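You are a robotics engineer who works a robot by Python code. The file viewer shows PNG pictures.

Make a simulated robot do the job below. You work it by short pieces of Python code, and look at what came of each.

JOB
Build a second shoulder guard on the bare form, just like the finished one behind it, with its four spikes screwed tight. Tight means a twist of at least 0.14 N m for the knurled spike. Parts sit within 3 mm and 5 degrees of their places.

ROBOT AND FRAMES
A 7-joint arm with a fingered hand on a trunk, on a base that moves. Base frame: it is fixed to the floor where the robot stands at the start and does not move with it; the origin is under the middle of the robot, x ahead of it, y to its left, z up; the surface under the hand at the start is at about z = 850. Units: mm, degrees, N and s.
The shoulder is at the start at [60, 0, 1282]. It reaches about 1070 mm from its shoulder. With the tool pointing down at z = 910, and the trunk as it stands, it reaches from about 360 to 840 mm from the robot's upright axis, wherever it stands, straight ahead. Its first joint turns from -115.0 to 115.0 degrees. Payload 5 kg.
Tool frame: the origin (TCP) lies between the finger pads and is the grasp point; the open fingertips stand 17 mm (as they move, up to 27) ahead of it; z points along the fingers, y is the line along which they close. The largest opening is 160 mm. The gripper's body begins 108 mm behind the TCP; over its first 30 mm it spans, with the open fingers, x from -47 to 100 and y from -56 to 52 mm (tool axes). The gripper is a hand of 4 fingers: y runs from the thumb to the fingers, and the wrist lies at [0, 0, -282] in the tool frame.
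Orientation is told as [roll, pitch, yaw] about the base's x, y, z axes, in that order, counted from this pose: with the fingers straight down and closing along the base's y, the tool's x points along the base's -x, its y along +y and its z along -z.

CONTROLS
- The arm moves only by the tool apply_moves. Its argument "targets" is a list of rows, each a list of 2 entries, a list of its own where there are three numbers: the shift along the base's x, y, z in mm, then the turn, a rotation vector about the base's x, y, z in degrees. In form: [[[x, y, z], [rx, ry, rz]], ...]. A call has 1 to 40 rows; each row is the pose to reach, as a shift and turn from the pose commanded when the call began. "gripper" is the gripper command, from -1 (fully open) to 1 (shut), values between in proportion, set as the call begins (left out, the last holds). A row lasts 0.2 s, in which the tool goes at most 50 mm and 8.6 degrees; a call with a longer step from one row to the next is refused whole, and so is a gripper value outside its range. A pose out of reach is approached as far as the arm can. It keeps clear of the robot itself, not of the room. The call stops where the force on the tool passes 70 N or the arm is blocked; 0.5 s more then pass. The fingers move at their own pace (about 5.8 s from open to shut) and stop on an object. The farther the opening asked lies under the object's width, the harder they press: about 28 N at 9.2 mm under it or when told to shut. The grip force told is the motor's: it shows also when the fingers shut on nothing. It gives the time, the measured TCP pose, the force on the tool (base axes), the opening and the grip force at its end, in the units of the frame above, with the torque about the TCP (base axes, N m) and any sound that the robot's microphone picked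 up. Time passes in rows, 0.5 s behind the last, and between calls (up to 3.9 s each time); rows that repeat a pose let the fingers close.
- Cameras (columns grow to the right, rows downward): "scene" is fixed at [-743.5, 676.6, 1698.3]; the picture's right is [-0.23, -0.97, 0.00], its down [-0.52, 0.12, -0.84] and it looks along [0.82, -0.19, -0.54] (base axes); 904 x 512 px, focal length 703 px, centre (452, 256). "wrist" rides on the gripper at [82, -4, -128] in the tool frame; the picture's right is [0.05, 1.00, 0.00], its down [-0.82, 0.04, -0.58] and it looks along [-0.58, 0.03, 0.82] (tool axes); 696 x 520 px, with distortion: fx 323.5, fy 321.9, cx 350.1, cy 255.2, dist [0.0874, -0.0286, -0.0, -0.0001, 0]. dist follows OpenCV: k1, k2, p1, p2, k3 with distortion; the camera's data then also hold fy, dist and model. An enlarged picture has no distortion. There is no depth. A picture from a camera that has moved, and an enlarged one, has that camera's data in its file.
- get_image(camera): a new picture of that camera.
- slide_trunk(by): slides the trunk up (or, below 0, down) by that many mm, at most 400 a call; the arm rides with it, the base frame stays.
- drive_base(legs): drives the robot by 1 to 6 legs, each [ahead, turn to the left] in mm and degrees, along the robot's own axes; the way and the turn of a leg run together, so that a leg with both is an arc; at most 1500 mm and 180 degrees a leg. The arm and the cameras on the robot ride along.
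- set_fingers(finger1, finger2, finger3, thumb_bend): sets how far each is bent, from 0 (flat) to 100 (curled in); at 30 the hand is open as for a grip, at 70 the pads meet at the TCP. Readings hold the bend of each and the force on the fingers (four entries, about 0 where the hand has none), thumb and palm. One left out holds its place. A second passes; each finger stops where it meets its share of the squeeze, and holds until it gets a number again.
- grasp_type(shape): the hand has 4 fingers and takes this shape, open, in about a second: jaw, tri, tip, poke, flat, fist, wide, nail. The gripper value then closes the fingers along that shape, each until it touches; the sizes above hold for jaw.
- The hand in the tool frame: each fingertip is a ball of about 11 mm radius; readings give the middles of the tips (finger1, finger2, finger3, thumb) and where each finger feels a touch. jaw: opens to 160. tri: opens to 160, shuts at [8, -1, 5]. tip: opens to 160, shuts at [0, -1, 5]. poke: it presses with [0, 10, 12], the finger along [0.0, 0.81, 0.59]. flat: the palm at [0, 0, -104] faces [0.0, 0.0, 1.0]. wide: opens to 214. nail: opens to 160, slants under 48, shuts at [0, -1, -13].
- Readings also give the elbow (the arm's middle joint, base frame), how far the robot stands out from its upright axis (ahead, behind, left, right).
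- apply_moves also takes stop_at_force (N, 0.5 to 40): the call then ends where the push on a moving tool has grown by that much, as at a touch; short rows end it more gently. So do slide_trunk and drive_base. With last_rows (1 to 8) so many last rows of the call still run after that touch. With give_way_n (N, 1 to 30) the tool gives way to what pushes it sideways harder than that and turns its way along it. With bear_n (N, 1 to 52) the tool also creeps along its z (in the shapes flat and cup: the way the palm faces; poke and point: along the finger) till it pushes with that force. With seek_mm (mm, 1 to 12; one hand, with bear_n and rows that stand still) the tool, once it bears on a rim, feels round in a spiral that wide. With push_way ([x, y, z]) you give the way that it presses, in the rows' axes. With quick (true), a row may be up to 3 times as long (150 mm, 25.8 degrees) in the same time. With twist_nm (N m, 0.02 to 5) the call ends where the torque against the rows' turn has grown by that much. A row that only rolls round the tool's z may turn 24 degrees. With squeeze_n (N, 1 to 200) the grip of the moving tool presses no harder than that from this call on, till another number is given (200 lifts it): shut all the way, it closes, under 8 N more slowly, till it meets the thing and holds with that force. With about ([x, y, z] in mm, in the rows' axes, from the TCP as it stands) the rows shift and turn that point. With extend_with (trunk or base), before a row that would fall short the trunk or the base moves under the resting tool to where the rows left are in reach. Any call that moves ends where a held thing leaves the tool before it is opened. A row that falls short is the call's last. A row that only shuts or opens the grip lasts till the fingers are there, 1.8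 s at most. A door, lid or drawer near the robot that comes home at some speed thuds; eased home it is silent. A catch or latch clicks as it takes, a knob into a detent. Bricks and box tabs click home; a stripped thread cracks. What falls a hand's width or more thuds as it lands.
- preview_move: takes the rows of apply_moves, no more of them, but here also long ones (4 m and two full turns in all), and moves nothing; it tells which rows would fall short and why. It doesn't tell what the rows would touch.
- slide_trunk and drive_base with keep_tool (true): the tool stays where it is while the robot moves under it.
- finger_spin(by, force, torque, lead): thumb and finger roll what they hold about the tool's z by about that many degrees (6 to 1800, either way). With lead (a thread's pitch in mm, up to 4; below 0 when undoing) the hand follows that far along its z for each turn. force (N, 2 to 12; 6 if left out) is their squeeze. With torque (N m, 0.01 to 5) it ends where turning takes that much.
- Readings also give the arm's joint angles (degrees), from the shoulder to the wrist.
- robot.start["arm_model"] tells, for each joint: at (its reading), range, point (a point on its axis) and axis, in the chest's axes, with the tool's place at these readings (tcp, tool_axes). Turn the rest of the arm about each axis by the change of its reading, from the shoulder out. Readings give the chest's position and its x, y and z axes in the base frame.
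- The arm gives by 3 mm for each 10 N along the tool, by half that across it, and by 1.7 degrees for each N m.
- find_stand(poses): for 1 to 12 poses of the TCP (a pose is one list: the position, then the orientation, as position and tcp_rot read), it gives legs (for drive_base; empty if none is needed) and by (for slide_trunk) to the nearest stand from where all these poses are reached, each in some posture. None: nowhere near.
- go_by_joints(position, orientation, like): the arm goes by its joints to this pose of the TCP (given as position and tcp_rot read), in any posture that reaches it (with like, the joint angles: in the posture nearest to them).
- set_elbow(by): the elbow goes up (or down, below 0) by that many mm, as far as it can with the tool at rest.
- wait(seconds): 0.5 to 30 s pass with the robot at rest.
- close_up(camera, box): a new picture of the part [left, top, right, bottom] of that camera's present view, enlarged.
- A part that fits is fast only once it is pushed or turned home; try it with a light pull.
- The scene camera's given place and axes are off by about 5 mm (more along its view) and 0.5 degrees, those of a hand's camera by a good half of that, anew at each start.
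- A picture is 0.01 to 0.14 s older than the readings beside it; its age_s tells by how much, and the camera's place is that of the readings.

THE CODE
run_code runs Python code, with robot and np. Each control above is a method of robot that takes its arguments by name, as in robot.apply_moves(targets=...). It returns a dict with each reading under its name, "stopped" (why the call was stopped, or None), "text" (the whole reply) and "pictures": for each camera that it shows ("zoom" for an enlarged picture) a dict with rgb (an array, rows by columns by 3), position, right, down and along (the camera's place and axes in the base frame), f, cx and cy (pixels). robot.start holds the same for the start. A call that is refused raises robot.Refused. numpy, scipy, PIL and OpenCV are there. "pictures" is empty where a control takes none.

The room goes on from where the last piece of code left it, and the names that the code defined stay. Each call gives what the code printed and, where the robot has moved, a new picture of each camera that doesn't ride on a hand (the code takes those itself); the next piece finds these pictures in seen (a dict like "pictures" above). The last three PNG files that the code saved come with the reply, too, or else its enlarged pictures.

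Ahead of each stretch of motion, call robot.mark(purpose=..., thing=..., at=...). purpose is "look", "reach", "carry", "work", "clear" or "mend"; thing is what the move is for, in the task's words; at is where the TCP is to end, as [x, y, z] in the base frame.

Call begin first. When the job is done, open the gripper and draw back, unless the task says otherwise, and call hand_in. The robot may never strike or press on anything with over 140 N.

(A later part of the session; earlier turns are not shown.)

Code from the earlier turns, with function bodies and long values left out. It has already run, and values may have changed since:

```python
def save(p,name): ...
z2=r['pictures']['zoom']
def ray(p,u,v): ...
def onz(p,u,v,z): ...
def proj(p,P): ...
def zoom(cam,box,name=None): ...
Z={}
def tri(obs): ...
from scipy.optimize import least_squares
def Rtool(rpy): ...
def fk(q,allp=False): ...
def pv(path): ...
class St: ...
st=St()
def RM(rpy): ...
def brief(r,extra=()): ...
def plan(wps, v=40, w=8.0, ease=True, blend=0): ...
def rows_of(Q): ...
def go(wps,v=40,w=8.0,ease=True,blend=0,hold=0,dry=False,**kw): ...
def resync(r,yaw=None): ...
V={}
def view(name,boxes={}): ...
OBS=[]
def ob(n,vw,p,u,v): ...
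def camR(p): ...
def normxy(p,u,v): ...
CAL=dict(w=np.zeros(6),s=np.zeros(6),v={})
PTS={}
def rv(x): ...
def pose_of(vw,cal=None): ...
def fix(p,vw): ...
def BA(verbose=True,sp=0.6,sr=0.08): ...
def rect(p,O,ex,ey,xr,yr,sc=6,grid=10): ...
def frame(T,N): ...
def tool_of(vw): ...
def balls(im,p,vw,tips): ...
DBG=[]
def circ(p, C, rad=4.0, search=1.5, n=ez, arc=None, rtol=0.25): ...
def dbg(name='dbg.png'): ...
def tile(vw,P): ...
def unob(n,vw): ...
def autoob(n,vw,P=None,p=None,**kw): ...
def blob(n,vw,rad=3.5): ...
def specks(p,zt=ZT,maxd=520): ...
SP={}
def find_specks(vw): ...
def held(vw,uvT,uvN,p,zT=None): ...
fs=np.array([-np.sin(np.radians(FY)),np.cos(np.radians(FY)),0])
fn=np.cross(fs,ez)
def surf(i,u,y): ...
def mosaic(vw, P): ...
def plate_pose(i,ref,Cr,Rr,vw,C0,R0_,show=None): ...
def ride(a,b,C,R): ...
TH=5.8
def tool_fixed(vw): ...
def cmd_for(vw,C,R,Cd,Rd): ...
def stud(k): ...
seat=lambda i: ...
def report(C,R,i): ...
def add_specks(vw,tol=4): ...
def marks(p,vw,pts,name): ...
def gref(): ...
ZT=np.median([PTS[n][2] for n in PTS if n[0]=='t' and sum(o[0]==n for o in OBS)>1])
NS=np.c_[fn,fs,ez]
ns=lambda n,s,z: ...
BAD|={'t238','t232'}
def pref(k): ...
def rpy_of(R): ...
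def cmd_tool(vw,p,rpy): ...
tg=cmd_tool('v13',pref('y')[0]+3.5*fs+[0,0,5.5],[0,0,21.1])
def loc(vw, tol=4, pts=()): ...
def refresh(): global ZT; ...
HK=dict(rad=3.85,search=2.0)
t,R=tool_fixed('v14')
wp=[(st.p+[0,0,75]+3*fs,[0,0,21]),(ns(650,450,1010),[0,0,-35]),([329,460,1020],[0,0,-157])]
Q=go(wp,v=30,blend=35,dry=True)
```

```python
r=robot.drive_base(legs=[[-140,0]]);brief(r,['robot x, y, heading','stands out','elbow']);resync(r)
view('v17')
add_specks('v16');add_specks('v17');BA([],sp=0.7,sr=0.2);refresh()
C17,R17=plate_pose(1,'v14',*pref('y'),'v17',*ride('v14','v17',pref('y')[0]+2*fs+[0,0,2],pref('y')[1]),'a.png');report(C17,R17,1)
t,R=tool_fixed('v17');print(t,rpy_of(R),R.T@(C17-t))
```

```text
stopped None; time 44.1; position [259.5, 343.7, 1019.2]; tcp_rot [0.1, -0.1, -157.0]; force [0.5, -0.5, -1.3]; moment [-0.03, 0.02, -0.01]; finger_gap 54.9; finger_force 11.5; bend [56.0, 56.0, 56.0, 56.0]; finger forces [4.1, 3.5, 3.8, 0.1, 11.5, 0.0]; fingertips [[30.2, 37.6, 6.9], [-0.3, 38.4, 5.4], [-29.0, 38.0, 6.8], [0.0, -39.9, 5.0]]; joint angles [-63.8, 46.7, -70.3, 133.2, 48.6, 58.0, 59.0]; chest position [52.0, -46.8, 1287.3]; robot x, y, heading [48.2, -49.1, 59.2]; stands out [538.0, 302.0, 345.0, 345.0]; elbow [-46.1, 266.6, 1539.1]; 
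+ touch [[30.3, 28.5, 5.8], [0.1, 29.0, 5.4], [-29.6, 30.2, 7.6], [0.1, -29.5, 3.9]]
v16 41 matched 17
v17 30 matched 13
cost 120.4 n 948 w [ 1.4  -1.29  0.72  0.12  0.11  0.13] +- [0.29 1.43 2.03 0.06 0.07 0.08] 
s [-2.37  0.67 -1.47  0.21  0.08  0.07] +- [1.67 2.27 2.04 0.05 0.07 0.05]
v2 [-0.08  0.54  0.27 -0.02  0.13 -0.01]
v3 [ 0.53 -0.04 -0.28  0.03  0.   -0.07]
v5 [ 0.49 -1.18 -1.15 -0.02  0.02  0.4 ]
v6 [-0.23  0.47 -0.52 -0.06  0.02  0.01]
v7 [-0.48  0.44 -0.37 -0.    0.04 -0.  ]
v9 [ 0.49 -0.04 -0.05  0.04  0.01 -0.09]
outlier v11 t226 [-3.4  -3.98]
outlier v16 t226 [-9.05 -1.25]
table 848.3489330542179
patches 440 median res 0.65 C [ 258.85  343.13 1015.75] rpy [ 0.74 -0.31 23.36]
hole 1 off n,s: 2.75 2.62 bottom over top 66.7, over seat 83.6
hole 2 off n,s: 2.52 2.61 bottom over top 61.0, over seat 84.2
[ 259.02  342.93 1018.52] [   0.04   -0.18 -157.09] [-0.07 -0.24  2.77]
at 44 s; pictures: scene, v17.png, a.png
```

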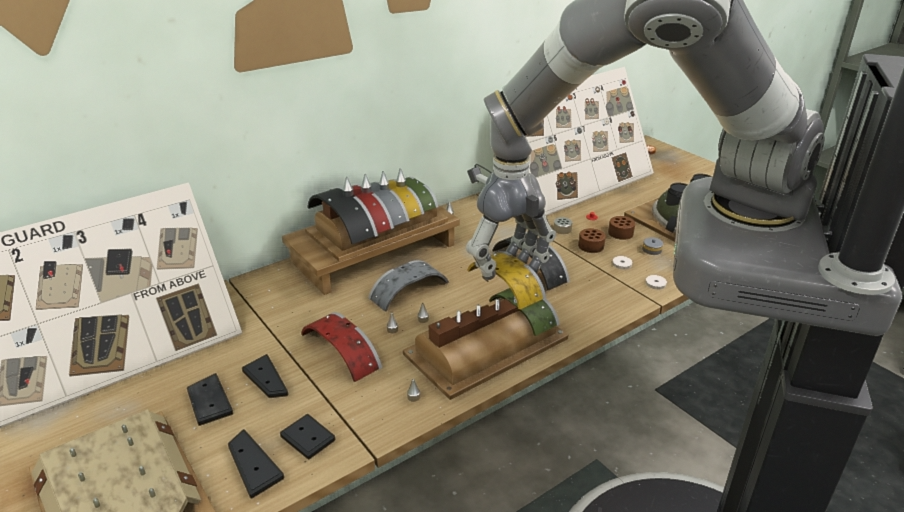

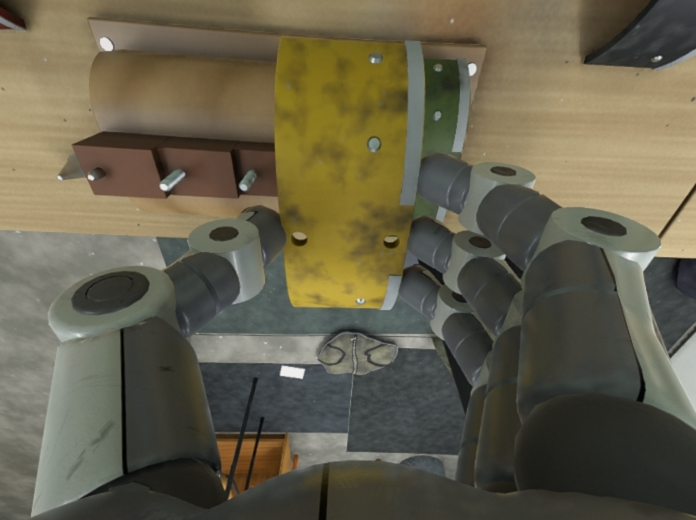

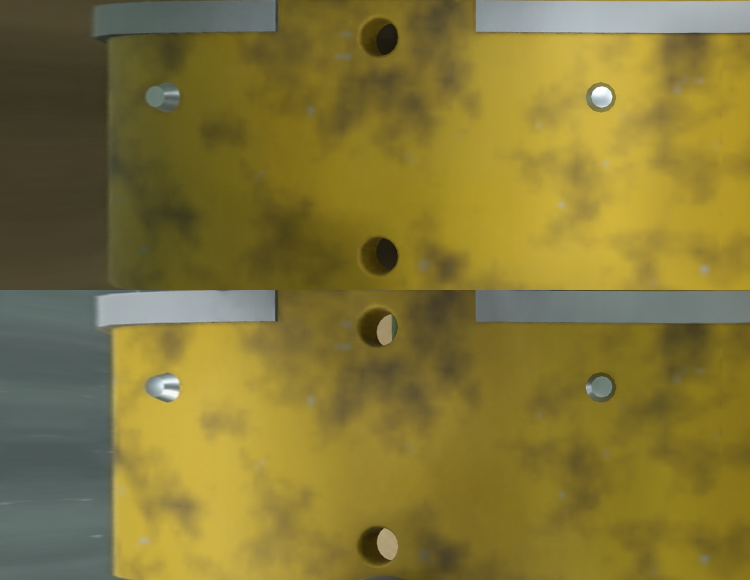

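```python
BAD.add('t226');OBS[:]=[o for o in OBS if o[0] not in BAD]
SK=dict(rad=2.0,search=1.3);PK=dict(rad=1.53,search=1.3)
for n,uv in [('s2',(801,12)),('s3',(614.5,69.5)),('s4',(420.5,127.5)),('pinH',(218,250.5))]: ob(n,'S',Z['fh'],*uv)
autoob('s2','v9',stud(2),**SK);autoob('s2','v7',stud(2),**SK);autoob('s4','v6',stud(4),**SK);autoob('s4','v7',stud(4),**SK)
autoob('s3','v17',stud(3),**SK);autoob('s4','v17',stud(4),**SK);autoob('pinH','v17',stud(5),**PK);autoob('s4','v16',stud(4),**SK)
F=lambda vw:fix(V[vw]['full'],vw)
scr={'bLn':[('v2',387,305),('v6',264,59),('v9',258,66),('v10',291,58),('v7',263,61)],'bLf':[('v2',250,295),('v17',472,69),('v3',229,347)],'bHf':[('v17',107,44),('v16',246,194)],'bHn':[('v10',680,74)]}
for n,L in scr.items():
    obs=[(F(v),a,b) for v,a,b in L]
    if n=='bHn': obs.append((fix(z2,'S'),302.5,433));ob(n,'S',z2,302.5,432.5)
    if n=='bHf': obs.append((fix(z2,'S'),161.5,298.5));ob(n,'S',z2,161.5,298.5)
    X,e=tri(obs);print(n,X,e)
    for v,a,b in L: autoob(n,v,X,rad=4.0,search=1.5,rtol=0.6)
dbg()
BA(['pinL','s1','s2','s3','s4','pinH','bLn','bLf','bHf','bHn'],sp=0.7,sr=0.2);refresh()
for k,n in enumerate(['pinL','s1','s2','s3','s4','pinH']): print(n,PTS[n]@NS,(PTS[n]-stud(k))@NS)
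```

```text
s2 v9 2.0 [ 0.01 -0.07  0.  ]
s2 v7 1.97 [ 0.21 -0.    0.  ]
s4 v6 2.03 [ 0.2  -0.18  0.  ]
s4 v7 2.03 [ 0.21 -0.34  0.  ]
s3 v17 2.03 [0.49 0.28 0.  ]
s4 v17 2.03 [0.61 0.31 0.  ]
pinH v17 1.56 [0.65 0.29 0.  ]
s4 v16 2.06 [0.41 0.24 0.  ]
bLn [236.06 236.39 860.66] [0.23, 0.4, 0.25, 0.1, 0.13]
bLn v2 4.06 [-0.28  0.43  0.  ]
bLn v6 3.97 [ 0.32 -0.25  0.  ]
bLn v9 3.97 [ 0.33 -0.27  0.  ]
bLn v10 3.97 [ 0.33 -0.27  0.  ]
bLn v7 3.97 [ 0.35 -0.23  0.  ]
bLf [346.81 282.56 861.9 ] [0.26, 0.67, 0.56]
bLf v2 4.06 [0.03 0.12 0.  ]
bLf v17 3.97 [0.01 0.67 0.  ]
bLf v3 4.03 [0.01 0.04 0.  ]
bHf [244.41 524.38 861.24] [0.47, 0.46, 0.05]
bHf v17 3.97 [0.11 0.19 0.  ]
bHf v16 4.03 [-0.07  0.13  0.  ]
bHn [133.43 477.31 860.76] [0.25, 0.25]
bHn v10 4.0 [0.36 0.64 0.  ]
cost 90.6 n 993 w [ 1.3  -1.19  1.01  0.14  0.13  0.13] +- [0.29 1.43 2.03 0.06 0.07 0.08] 
s [-1.31  0.09 -1.15  0.19  0.04  0.08] +- [1.61 2.23 2.02 0.04 0.07 0.05]
v2 [ 0.03  0.5   0.22  0.    0.13 -0.  ]
v3 [ 0.61 -0.06 -0.3   0.05 -0.   -0.07]
v5 [ 0.38 -1.2  -1.18 -0.02  0.    0.41]
v6 [-0.36  0.46 -0.6  -0.07 -0.    0.02]
v7 [-0.64  0.4  -0.4  -0.    0.02  0.01]
v9 [ 0.42 -0.08 -0.02  0.05  0.01 -0.09]
outlier v11 rN [-3.11  0.21]
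table 848.2093343669551
bHf [244.46 524.33 861.21] [0.44 0.4  2.49]
bHn [133.9  477.51 861.14] [0.45 0.51 2.48]
bLf [346.78 283.13 861.4 ] [0.3  0.31 2.48]
bLn [236.34 236.26 861.39] [0.32 0.33 2.48]
pinH [197.53 481.55 954.  ] [0.45 0.42 2.48]
pinL [283.37 279.03 929.19] [0.3  0.3  2.47]
s1 [266.13 319.49 942.83] [0.3  0.31 2.47]
s2 [249.08 360.11 948.9 ] [0.33 0.42 2.47]
s3 [231.82 400.6  955.  ] [0.38 0.34 2.48]
s4 [214.64 441.1  961.33] [0.35 0.35 2.47]
pinL [370.02 145.74 929.19] [0.01 0.01 0.  ]
s1 [370.01 189.72 942.83] [-0.01 -0.01  0.  ]
s2 [370.23 233.77 948.9 ] [ 0.21  0.04 -0.21]
s3 [370.21 277.79 955.  ] [ 0.19  0.06 -0.38]
s4 [370.26 321.78 961.33] [ 0.25  0.05 -0.34]
pinH [370.36 365.7  954.  ] [ 0.35 -0.03 -0.31]
at 44 s; pictures: dbg.png
```

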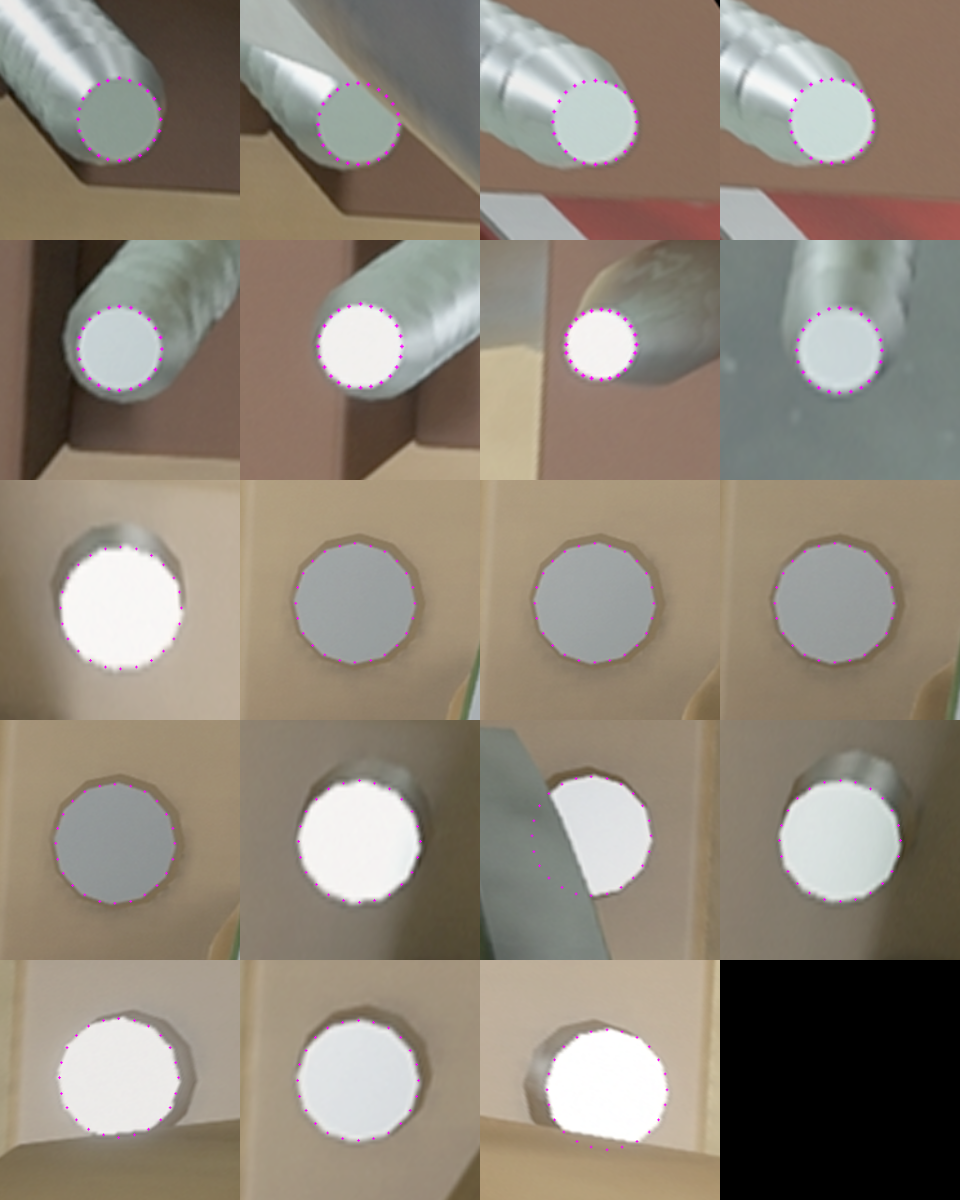

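```python
SN=['pinL','s1','s2','s3','s4','pinH'];stud=lambda k:PTS[SN[k]].copy()
seat=lambda i:PTS['c0n'][2]+6.2*i
FY=22.98;print('seat0',seat(0))
BK=dict(rad=4.0,search=1.8)
loc('v14',pts=[(PTS['yT'],HK),(PTS['yN'],HK)]);DBG.clear()
view('v18');loc('v18',pts=[(PTS['s3'],SK),(PTS['s4'],SK),(PTS['pinH'],PK),(PTS['bLf'],BK),(PTS['bHf'],BK)]);DBG.clear()
print('v17 tool',tool_fixed('v17')[0]@NS)
C18,R18=plate_pose(1,'v14',*pref('y'),'v18',*ride('v17','v18',C17,R17),'a.png');report(C18,R18,1)
t,R=tool_fixed('v18');print('in hand',R.T@(C18-t))
def over(i,gap,tilt):
    Rd=RM([tilt,0,FY]).as_matrix();Cd=(stud(i)+stud(i+1))/2
    z=max(stud(i+1)[2]-22*np.sin(np.radians(tilt)),stud(i)[2]+22*np.sin(np.radians(tilt)))
    Cd[2]=z+gap+TH/2;return Cd-Rd@[0,0,-TH/2],Rd
tg=cmd_for('v18',C18,R18,*over(1,3,5));print(tg)
r=go([(tg[0]+[0,0,20],tg[1]),tg],v=20,w=3,blend=10,hold=1)
```

```text
seat0 919.6441636147555
v14 n 6 med 0.32 corr [-0.04  0.4   0.81 -0.   -0.08 -0.06] tool n,s,z [763.2  508.39 897.31] [ 0.3   0.16 20.86]
v18 n 32 med 0.07 corr [-0.26 -0.85  1.36  0.15  0.03  0.03] tool n,s,z [ 372.49  214.02 1018.31] [   0.02   -0.1  -157.08]
v17 tool [ 372.5   214.02 1018.31]
patches 443 median res 0.63 C [ 258.6   343.21 1014.4 ] rpy [ 0.69 -0.43 23.42]
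hole 1 off n,s: 2.52 2.81 bottom over top 65.5, over seat 82.5
hole 2 off n,s: 2.02 2.76 bottom over top 60.0, over seat 83.0
in hand [-0.12 -0.48  3.91]
(array([258.75, 339.79, 960.52]), array([  -4.21,   -0.56, -157.4 ]))
cmd [258.75 339.79 960.52] [  -4.21   -0.56 -157.4 ]
stopped None; time 45.6; position [258.2, 338.6, 960.9]; tcp_rot [-4.3, -0.7, -157.4]; force [-0.1, 0.2, 0.6]; moment [0.03, 0.0, 0.02]; finger_gap 54.9; finger_force 11.7; bend [56.0, 56.0, 56.0, 56.0]; finger forces [4.1, 3.4, 3.8, 0.0, 11.3, 0.1]; fingertips [[30.2, 37.6, 6.9], [-0.3, 38.4, 5.4], [-29.0, 38.0, 6.8], [0.0, -39.9, 5.0]]; joint angles [-53.9, 49.5, -59.3, 135.2, 65.4, 52.9, 46.5]; chest position [51.5, -48.7, 1287.1]; 
+ touch [[30.3, 28.8, 5.9], [-0.1, 29.1, 5.7], [-30.3, 29.5, 7.6], [0.3, -29.6, 4.7]]
+ joints allow a turn about the tool's z of [140.0, -350.0]
at 46 s; pictures: scene, v18.png, a.png
```

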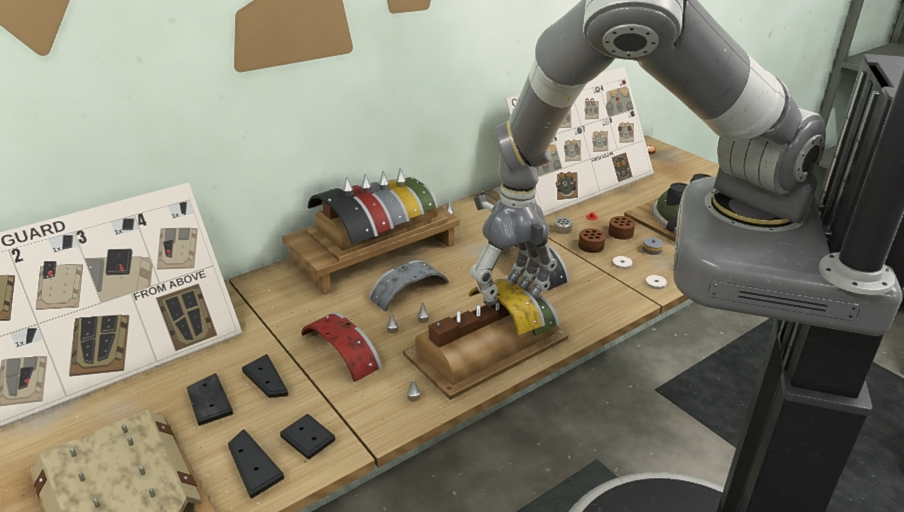

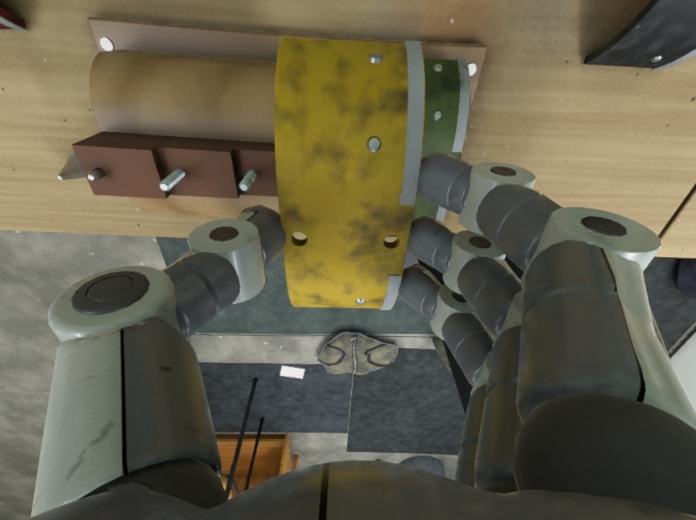

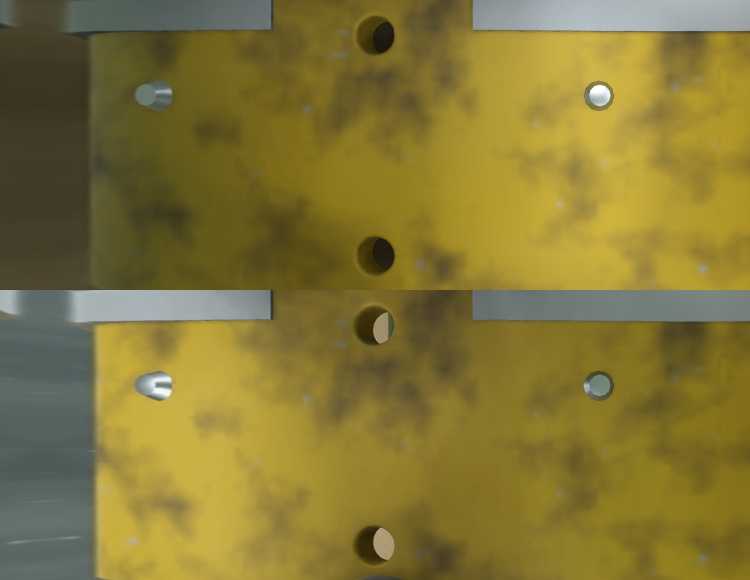

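```python
SK['search']=2.0;PK['search']=2.0
view('v19');loc('v19',pts=[(PTS['s4'],SK),(PTS['pinH'],PK),(PTS['bLf'],BK),(PTS['bHf'],BK)]);dbg()
C19,R19=plate_pose(1,'v14',*pref('y'),'v19',*ride('v18','v19',C18,R18));report(C19,R19,1)
p=zoom('scene',[455,265,565,330]);marks(p,'S',dict(T=C19-22*R19[:,1],N=C19+22*R19[:,1]),'a.png')
```

```text
v19 n 11 med 0.13 corr [-0.25 -0.23 -0.25 -0.03 -0.03 -0.12] tool n,s,z [370.08 209.65 960.69] [  -4.27   -0.77 -157.56]
patches 435 median res 0.69 C [257.9  338.5  956.78] rpy [ 4.95  0.19 22.91]
hole 1 off n,s: -0.21 -0.96 bottom over top 6.3, over seat 23.2
hole 2 off n,s: -0.30 -1.17 bottom over top 4.0, over seat 27.0
T 504.6 182.8; N 360.2 233.7;
at 46 s; pictures: v19.png, dbg.png, a.png
```

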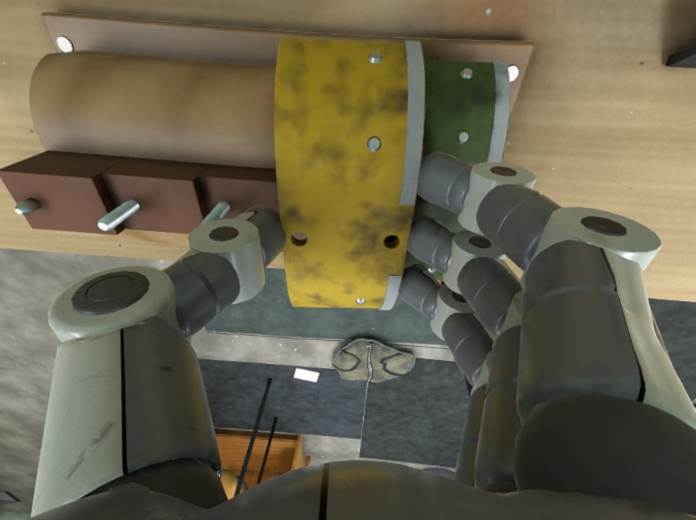

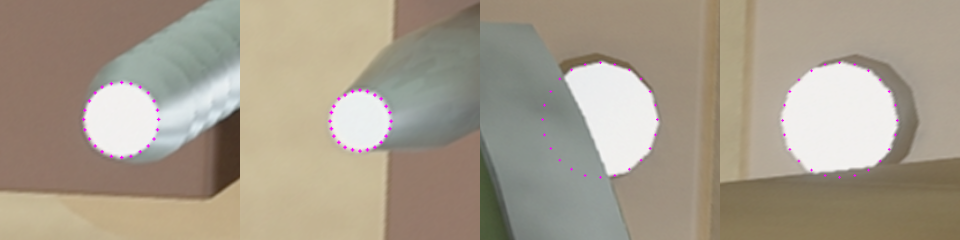

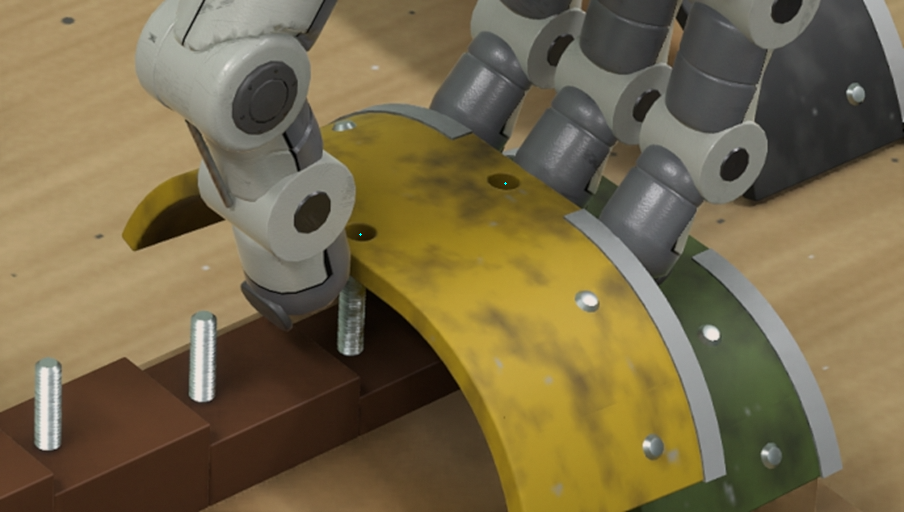

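```python
d=1.0*fs+0.25*fn
r=go([(st.p+d+[0,0,-2],st.rpy),(st.p+d+[0,0,-14],st.rpy)],v=2,ease=False,stop_at_force=4)
view('v20');zoom('wrist',[260,170,440,305],'b.png');
```

```text
cmd [256.5 339.1 950.5] [  -4.2   -0.6 -157.4]
stopped stopped in row 8: the force on the tool changed by as much as was asked; the commanded pose now lies on the row's line, as far along as the tool got; time 47.8; position [256.5, 339.1, 950.5]; tcp_rot [-4.2, -0.6, -157.4]; force [0.0, -0.6, -0.1]; moment [-0.03, 0.01, 0.0]; finger_gap 54.9; finger_force 12.3; bend [56.0, 56.0, 56.0, 56.0]; finger forces [4.1, 4.0, 4.0, 0.1, 11.2, 0.0]; fingertips [[30.2, 37.6, 6.9], [-0.3, 38.4, 5.4], [-29.0, 38.0, 6.8], [0.0, -39.9, 5.0]]; joint angles [-53.1, 50.8, -57.6, 134.8, 67.7, 52.3, 45.5]; chest position [51.5, -48.6, 1287.0]; 
+ touch [[30.2, 28.5, 6.5], [0.9, 30.0, 7.1], [-29.5, 30.1, 6.9], [-0.6, -31.6, 3.9]]
+ joints allow a turn about the tool's z of [140.0, -350.0]
+ stopped in row 8 the force on the tool changed by as much as was asked; the commanded pose now lies on the row's line, as far along as the tool got
at 48 s; pictures: scene, v20.png, b.png
```

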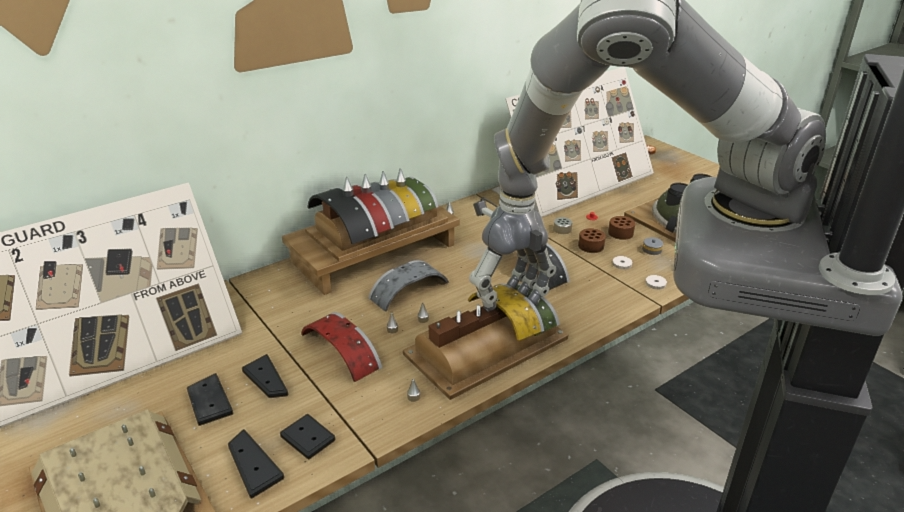

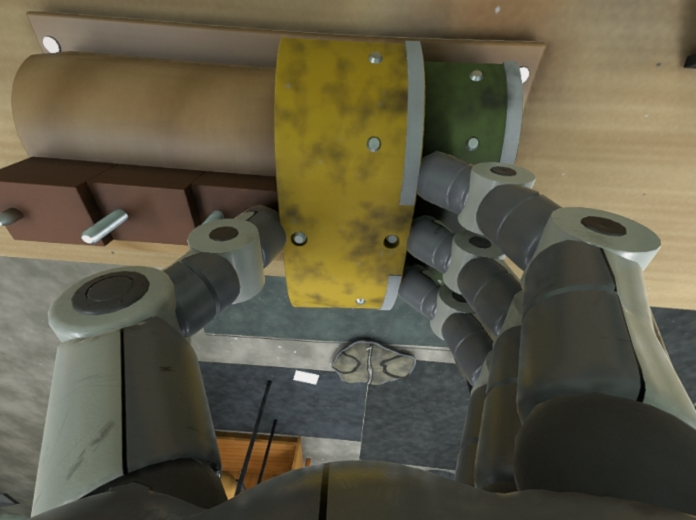

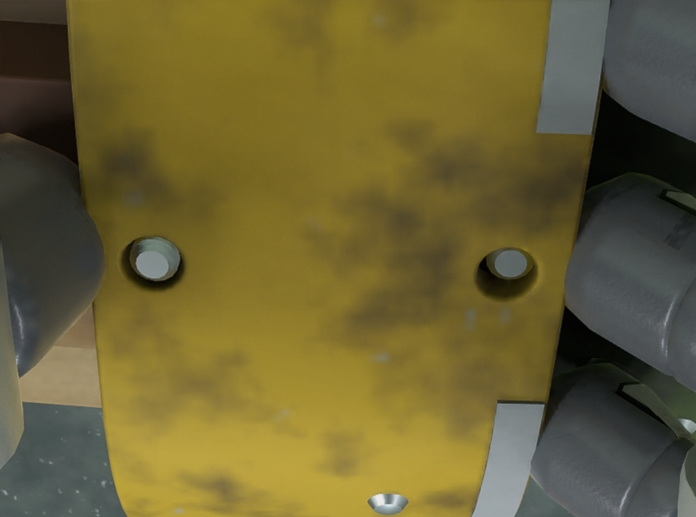

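```python
robot.mark(purpose='clear',thing='yellow plate',at=[257,339,1000])
r=go([(st.p,st.rpy)],ease=False,hold=1,gripper=0.17)
view('v21');zoom('wrist',[260,170,440,305],'b.png');zoom('scene',[455,275,565,340],'a.png');
```

```text
cmd [256.5 339.1 950.5] [  -4.2   -0.6 -157.4]
stopped None; time 49.0; position [256.4, 339.3, 950.8]; tcp_rot [-4.2, -0.6, -157.4]; force [0.5, 0.8, 1.8]; moment [-0.01, -0.04, 0.02]; finger_gap 65.4; finger_force 0.0; bend [54.0, 53.0, 54.0, 54.0]; finger forces [0.3, 0.8, 0.0, 0.1, 0.0, 0.0]; fingertips [[29.6, 43.6, 6.8], [-0.1, 44.0, 7.1], [-29.9, 43.6, 6.6], [0.0, -44.7, 4.0]]; joint angles [-53.1, 50.8, -57.7, 134.8, 67.7, 52.3, 45.5]; chest position [51.5, -48.6, 1287.1]; 
+ mean force [-0.05, -0.22, 0.16]
+ touch [None, [6.0, 44.0, 18.3], None, None]
+ joints allow a turn about the tool's z of [140.0, -350.0]
at 49 s; pictures: scene, v21.png, b.png, a.png
```

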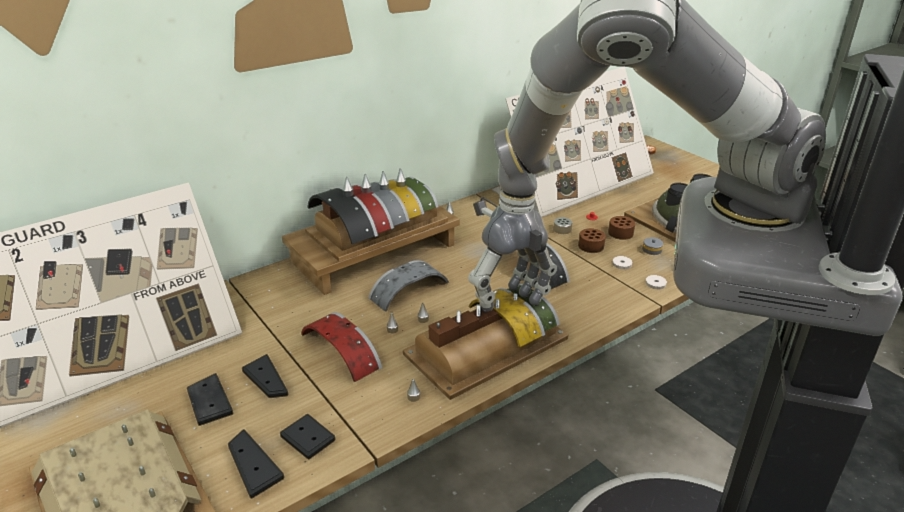

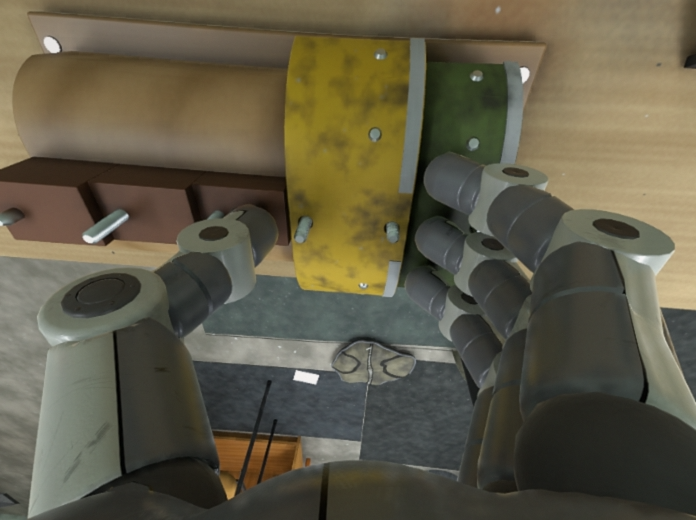

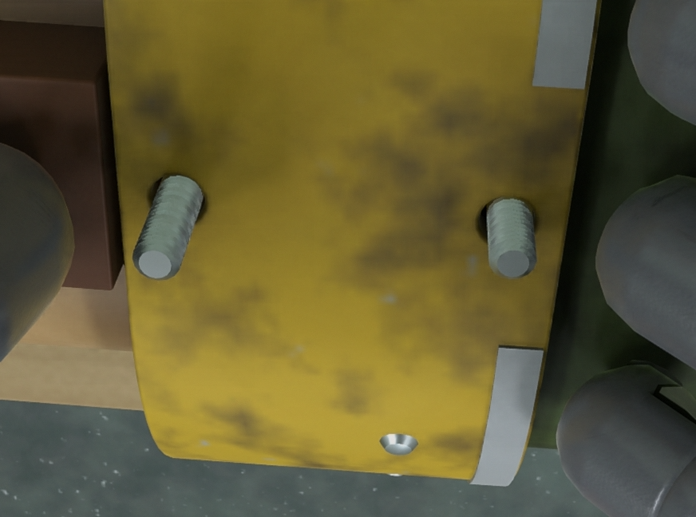

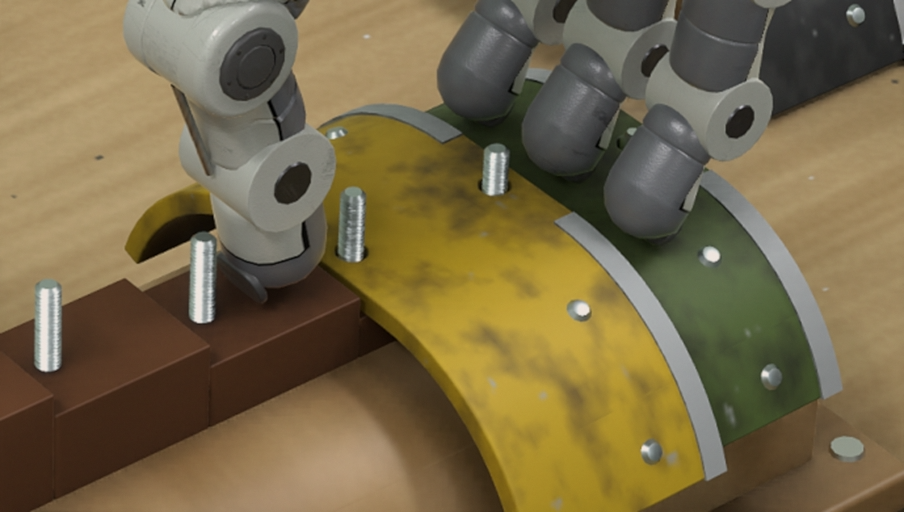

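```python
view('v21');loc('v21',pts=[(PTS['s4'],SK),(PTS['s1'],SK),(PTS['s2'],SK),(PTS['bHf'],BK)]);DBG.clear()
def seated(i):
    C=(stud(i)+stud(i+1))/2;C[2]=seat(i)+TH;return C,RM([0,0,FY]).as_matrix()
C_,R_=plate_pose(1,'v14',*pref('y'),'v21',*seated(1));report(C_,R_,1)
T12=tile('v12',ns(690,300,962));save(T12,'a.png')
m1=fix(Z['m1'],'S')
for n,a,b in [('black trim end',(586,388),(307,304)),('black other',(456,430),(380,305)),('red trim end',(669,349),(254,310)),('grey trim end',(750,313),(202,317))]:
    X,e=tri([(m1,*a),(F('v12'),*b)]);print(n,X@NS,e)
print(pref('a')[0]@NS,frame(PTS['aT'],PTS['aN'])[3])
Z['hk']=zoom('scene',[460,215,580,315],'b.png')
```

```text
v21 n 10 med 0.18 corr [ 0.04 -1.01 -0.    0.1  -0.08 -0.08] tool n,s,z [369.51 211.57 949.37] [  -4.22   -0.72 -157.55]
patches 426 median res 0.59 C [256.85 339.92 931.52] rpy [-0.04  0.06 23.39]
hole 1 off n,s: -0.42 0.43 bottom over top -17.1, over seat -0.1
hole 2 off n,s: -0.89 0.37 bottom over top -23.2, over seat -0.1
black trim end [675.19 305.69 962.98] [0.17, 0.17]
black other [674.17 365.3  965.18] [0.03, 0.03]
red trim end [682.92 261.44 962.14] [0.03, 0.03]
grey trim end [694.81 214.64 957.97] [0.29, 0.29]
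[608.73 271.66 895.69] 115.49288335945838
at 49 s; pictures: v21.png, a.png, b.png
```

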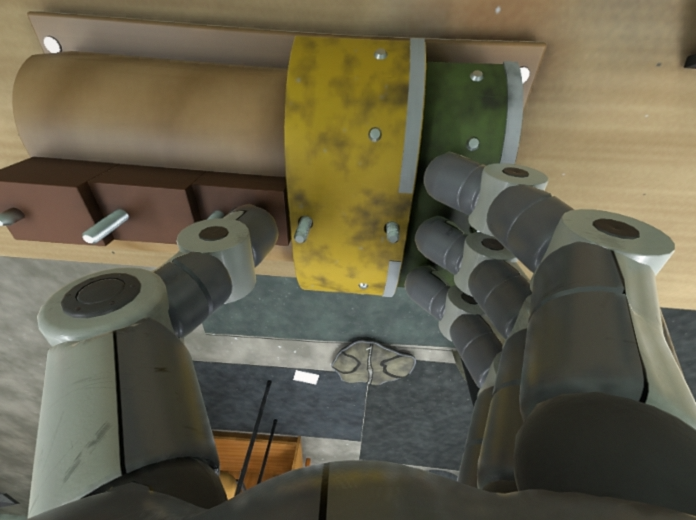

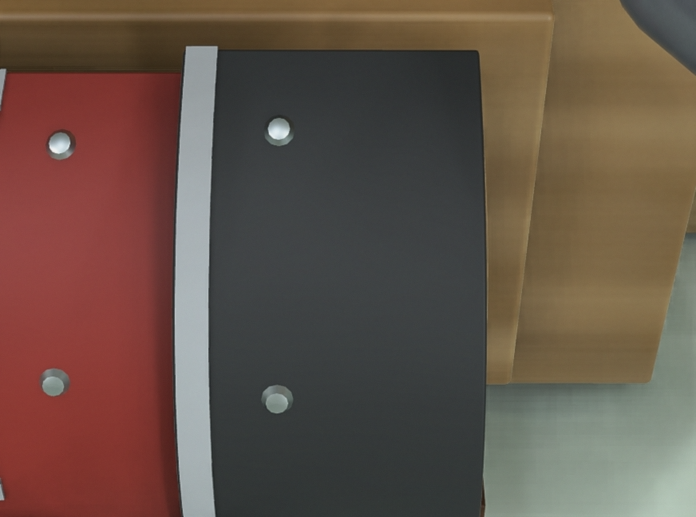

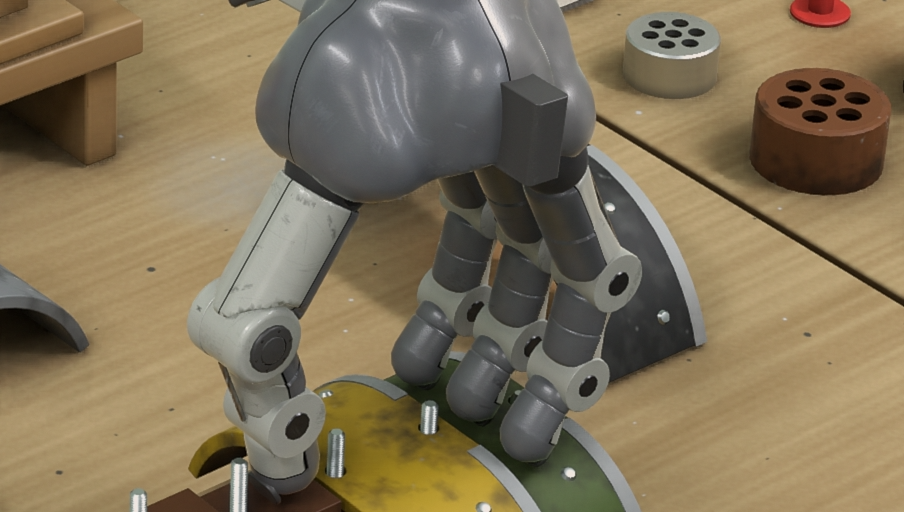

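```python
def knuck(vw,uvs):
    t,R=tool_fixed(vw);out=[]
    for x,uv in zip((13.1,22.1,41.8,42.8),uvs):
        o,d=ray(F(vw),*uv);o=R.T@(o-t);d=R.T@d;out.append((o+d*(x-o[0])/d[0])[1:].round(1).tolist())
    print(vw,V[vw]['r']['finger_gap'],'tip',V[vw]['r']['fingertips'][0][1],'thDIP,thPIP,fDIP,fPIP',out)
knuck('v0',[(120,229),(97,293),(601,179),(647,236)])
knuck('v2',[(187,233),(74,298),(548,176),(646,236)])
knuck('v14',[(202,233),(86,297),(528,174),(629,232)])
knuck('v15',[(225,233),(108,290),(503,171),(600,226)])
# knuckle radius from the wrist picture
t,R=tool_fixed('v2')
def onx(uv,x):
    o,d=ray(F('v2'),*uv);o=R.T@(o-t);d=R.T@d;return o+d*(x-o[0])/d[0]
print(onx((514,173),41.8),onx((583,183),41.8),onx((589,225),42.8))
for n,(p,u,v) in dict(a=(Z['gy'],299.5,369),b=(Z['gy'],467,314)).items():
    X,e=tri([(fix(p,'S'),u,v),(F('v11'),*dict(a=(385,77.5),b=(292.5,65.5))[n])]);print(n,X@NS,e)
```

```text
v0 160.1 tip 89.7 thDIP,thPIP,fDIP,fPIP [[-86.6, -16.2], [-64.1, -61.7], [86.2, -16.3], [71.3, -56.7]]
v2 91.3 tip 55.7 thDIP,thPIP,fDIP,fPIP [[-62.2, -16.9], [-68.2, -63.7], [68.9, -15.0], [71.0, -56.7]]
v14 75.6 tip 48.1 thDIP,thPIP,fDIP,fPIP [[-56.8, -16.4], [-65.7, -63.3], [62.7, -13.6], [68.2, -55.0]]
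v15 54.8 tip 37.6 thDIP,thPIP,fDIP,fPIP [[-48.4, -15.7], [-62.3, -60.5], [54.8, -11.3], [62.9, -52.4]]
[ 41.8   58.   -13.02] [ 41.8   77.65 -20.57] [ 42.8   60.37 -52.08]
a [516.78 371.03 889.01] [0.5, 0.5]
b [510.6  304.52 887.94] [0.35, 0.35]
at 49 s; pictures: none, as the robot has not moved
```

```python
r=go([(st.p+[0,0,42],st.rpy)],v=25)
Ca,Ra=pref('a');ya=-Ra[:,1]  # toward the trim side
robot.mark(purpose='reach',thing='grey plate',at=[float(x) for x in Ca-37*ya+[0,0,5]])
wp=[(ns(505,252,998),[0,0,-85]),(Ca-46*ya+[0,0,50],[0,0,-64.5])]
go(wp,v=30,blend=40,dry=True)
r=go(wp,v=30,w=7.5,blend=40,gripper=-0.81)
```

```text
cmd [256.5 339.1 992.5] [  -4.2   -0.6 -157.4]
stopped None; time 50.1; position [255.9, 336.3, 991.2]; tcp_rot [-4.3, -0.6, -157.4]; force [0.2, -0.1, -0.3]; moment [0.04, 0.02, 0.01]; finger_gap 65.5; finger_force 0.1; bend [53.0, 53.0, 54.0, 54.0]; finger forces [0.1, 0.0, 0.1, 0.0, 0.0, 0.0]; fingertips [[29.9, 44.3, 7.2], [-0.1, 44.0, 7.1], [-29.9, 43.6, 6.6], [0.0, -44.7, 4.0]]; joint angles [-57.4, 45.5, -63.9, 136.0, 58.9, 53.6, 50.8]; chest position [51.5, -48.7, 1287.1]; 
+ joints allow a turn about the tool's z of [140.0, -340.0]
14 every row is in reach
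fingertips at the last pose, as now bent (base frame): [[440.0, 515.0, 938.0], [453.0, 488.0, 939.0], [465.0, 460.0, 938.0], [372.0, 449.0, 941.0]]
cmd [412.16 468.6  945.69] [  0.    0.  -64.5]
stopped None; time 53.6; position [412.0, 468.0, 946.5]; tcp_rot [-0.2, 0.3, -64.7]; force [-0.3, 0.2, -0.4]; moment [0.02, -0.03, 0.03]; finger_gap 144.4; finger_force 0.1; bend [34.0, 34.0, 34.0, 34.0]; finger forces [0.0, 0.1, 0.0, 0.0, 0.0, 0.0]; fingertips [[30.5, 83.3, 6.4], [0.0, 82.5, 7.3], [-30.0, 83.1, 5.7], [-0.2, -85.3, 3.9]]; joint angles [-23.7, 54.6, -38.8, 97.7, 32.7, 52.7, -18.0]; chest position [51.4, -48.7, 1287.4]; 
+ joints allow a turn about the tool's z of [220.0, -220.0]
at 54 s; pictures: scene
```

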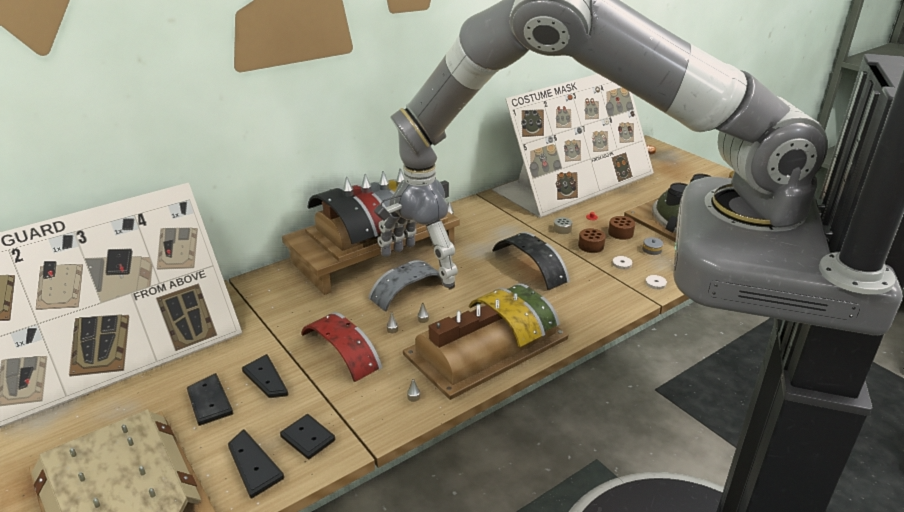

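```python
view('v22');loc('v22',pts=[(PTS['aT'],HK),(PTS['aN'],HK)]);dbg()
t,R=tool_fixed('v22');print([R.T@(PTS[n]-t) for n in ('aT','aN')]);print([((t+R@np.array(f))@NS).round(1) for f in r['fingertips']])
zoom('scene',[330,190,480,320],'a.png');
```

```text
v22 n 26 med 0.13 corr [ 0.35  0.36  0.42 -0.02  0.05  0.03] tool n,s,z [563.47 267.95 946.35] [ -0.19   0.25 -64.6 ]
[array([ 1.67, 67.55, 50.44]), array([ 1.6 , 23.54, 50.6 ])]
[array([645.4, 301.9, 939.8]), array([645.9, 271.4, 938.8]), array([647.7, 241.4, 940.2]), array([478.2, 264.3, 942.7])]
at 54 s; pictures: v22.png, dbg.png, a.png
```

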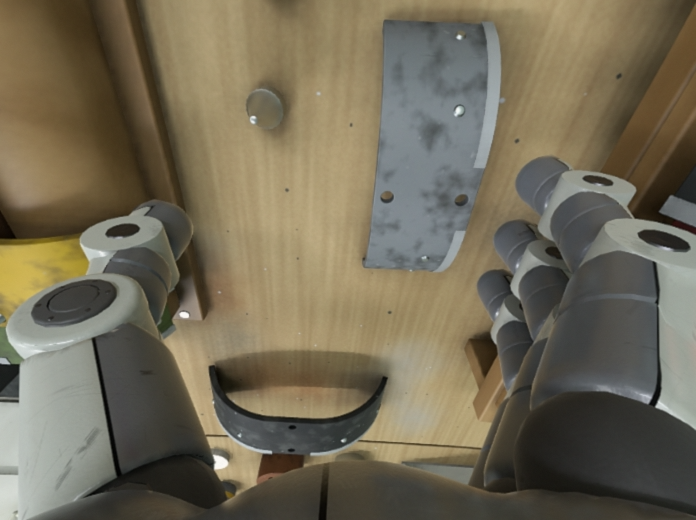

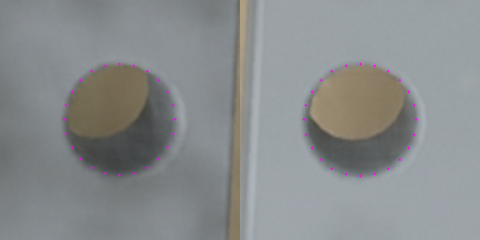

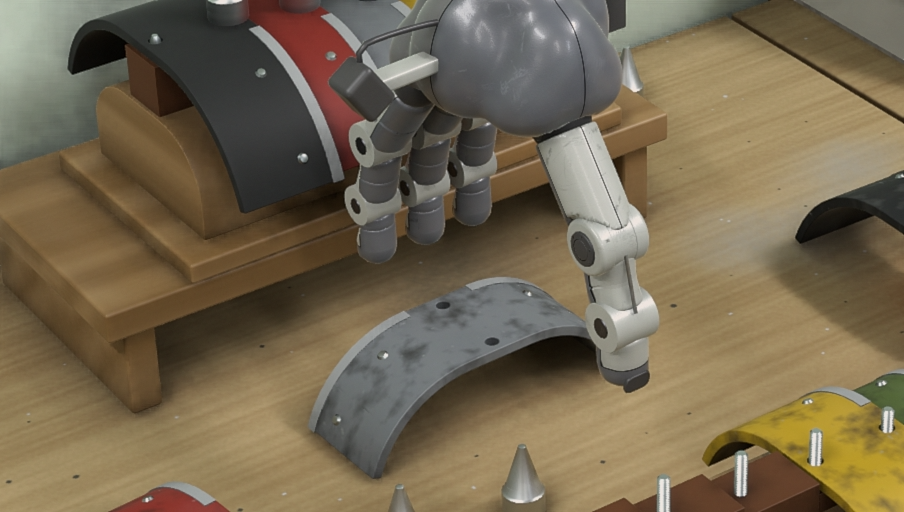

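```python
tg=cmd_tool('v22',Ca-37.5*ya+[0,0,4.8],[0,0,-64.5]);print(tg)
r=go([(tg[0]+[0,0,20],tg[1]),tg],v=14,blend=8)
view('v23');loc('v23',pts=[(PTS['aT'],HK),(PTS['aN'],HK)]);dbg()
t,R=tool_fixed('v23');print([R.T@(PTS[n]-t) for n in ('aT','aN')])
```

```text
(array([418.5 , 473.6 , 899.82]), array([  0.19,  -0.25, -64.4 ]))
cmd [418.5  473.6  899.82] [  0.19  -0.25 -64.4 ]
stopped None; time 54.9; position [419.2, 474.6, 898.3]; tcp_rot [0.1, -0.2, -64.2]; force [0.4, 0.1, 0.3]; moment [0.02, -0.03, 0.0]; finger_gap 144.4; finger_force 0.1; bend [34.0, 34.0, 34.0, 34.0]; finger forces [0.1, 0.0, 0.0, 0.1, 0.0, 0.1]; fingertips [[30.5, 83.3, 6.4], [0.0, 82.5, 7.3], [-30.0, 83.1, 5.7], [-0.2, -85.3, 3.9]]; joint angles [-21.3, 60.0, -35.9, 94.4, 35.7, 49.3, -17.9]; chest position [51.7, -48.4, 1287.4]; 
+ joints allow a turn about the tool's z of [220.0, -220.0]
v23 n 26 med 0.16 corr [-0.06 -0.94 -0.02 -0.06  0.02 -0.05] tool n,s,z [572.34 270.84 898.41] [  0.14  -0.15 -64.28]
[array([-0.94, 58.39,  2.86]), array([-0.77, 14.38,  2.76])]
at 55 s; pictures: scene, v23.png, dbg.png
```

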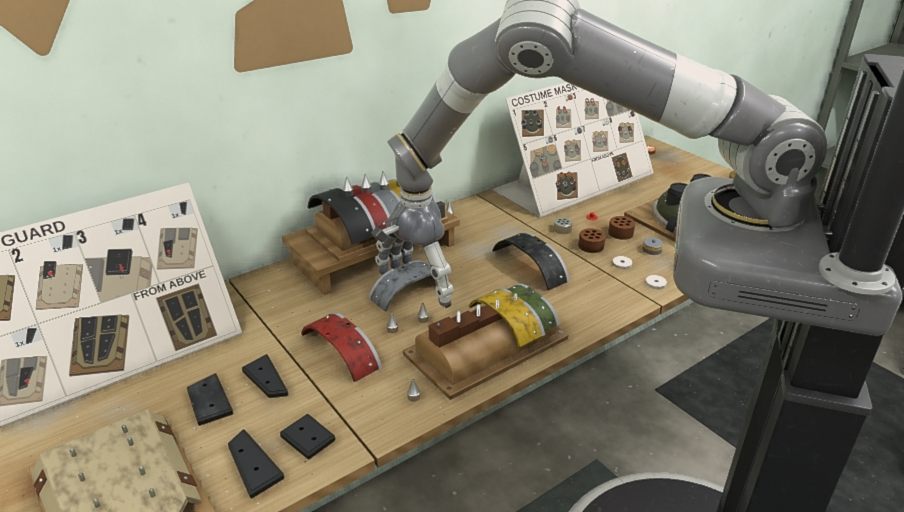

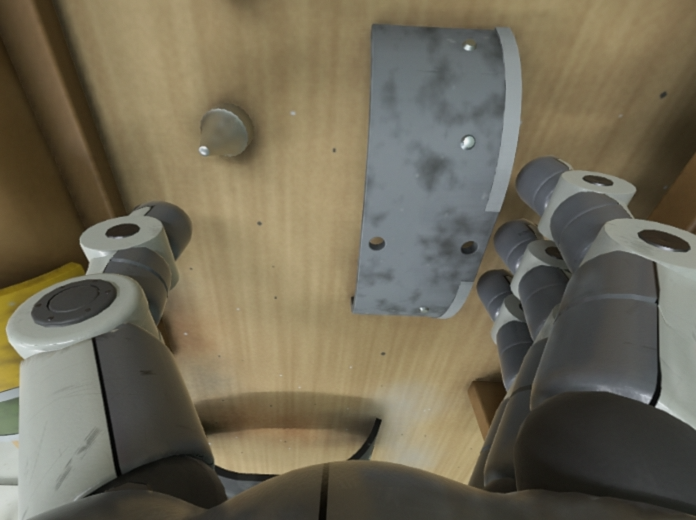

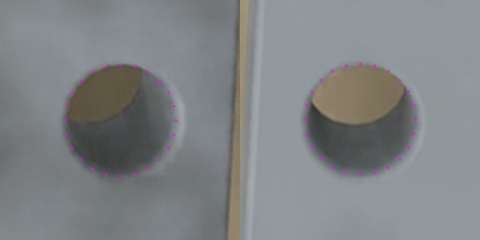

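```python
r=go([(st.p+[0,0,1.6],st.rpy)],v=5,ease=False,hold=16,gripper=1,squeeze_n=12)
view('v24');zoom('scene',[340,230,480,340],'a.png');
```

```text
cmd [418.5  473.6  901.42] [  0.19  -0.25 -64.4 ]
stopped None; time 58.7; position [419.1, 474.2, 901.4]; tcp_rot [0.2, -0.1, -64.2]; force [0.5, -0.2, 0.1]; moment [0.03, 0.0, 0.02]; finger_gap 57.7; finger_force 0.1; bend [58.0, 58.0, 58.0, 53.0]; finger forces [0.4, 0.5, 0.4, 0.1, 1.4, 0.1]; fingertips [[29.7, 34.0, 5.8], [-0.1, 34.5, 6.4], [-29.5, 34.6, 6.9], [-0.1, -46.8, 4.3]]; joint angles [-21.4, 59.7, -35.9, 94.7, 35.7, 49.2, -18.0]; chest position [51.6, -48.6, 1287.4]; 
+ mean force [0.01, 0.05, 0.09]
+ touch [[29.6, 23.9, 6.1], [-1.1, 24.2, 6.3], [-30.0, 24.6, 6.4], [0.0, -36.0, 3.8]]
+ joints allow a turn about the tool's z of [220.0, -220.0]
at 59 s; pictures: scene, v24.png, a.png
```

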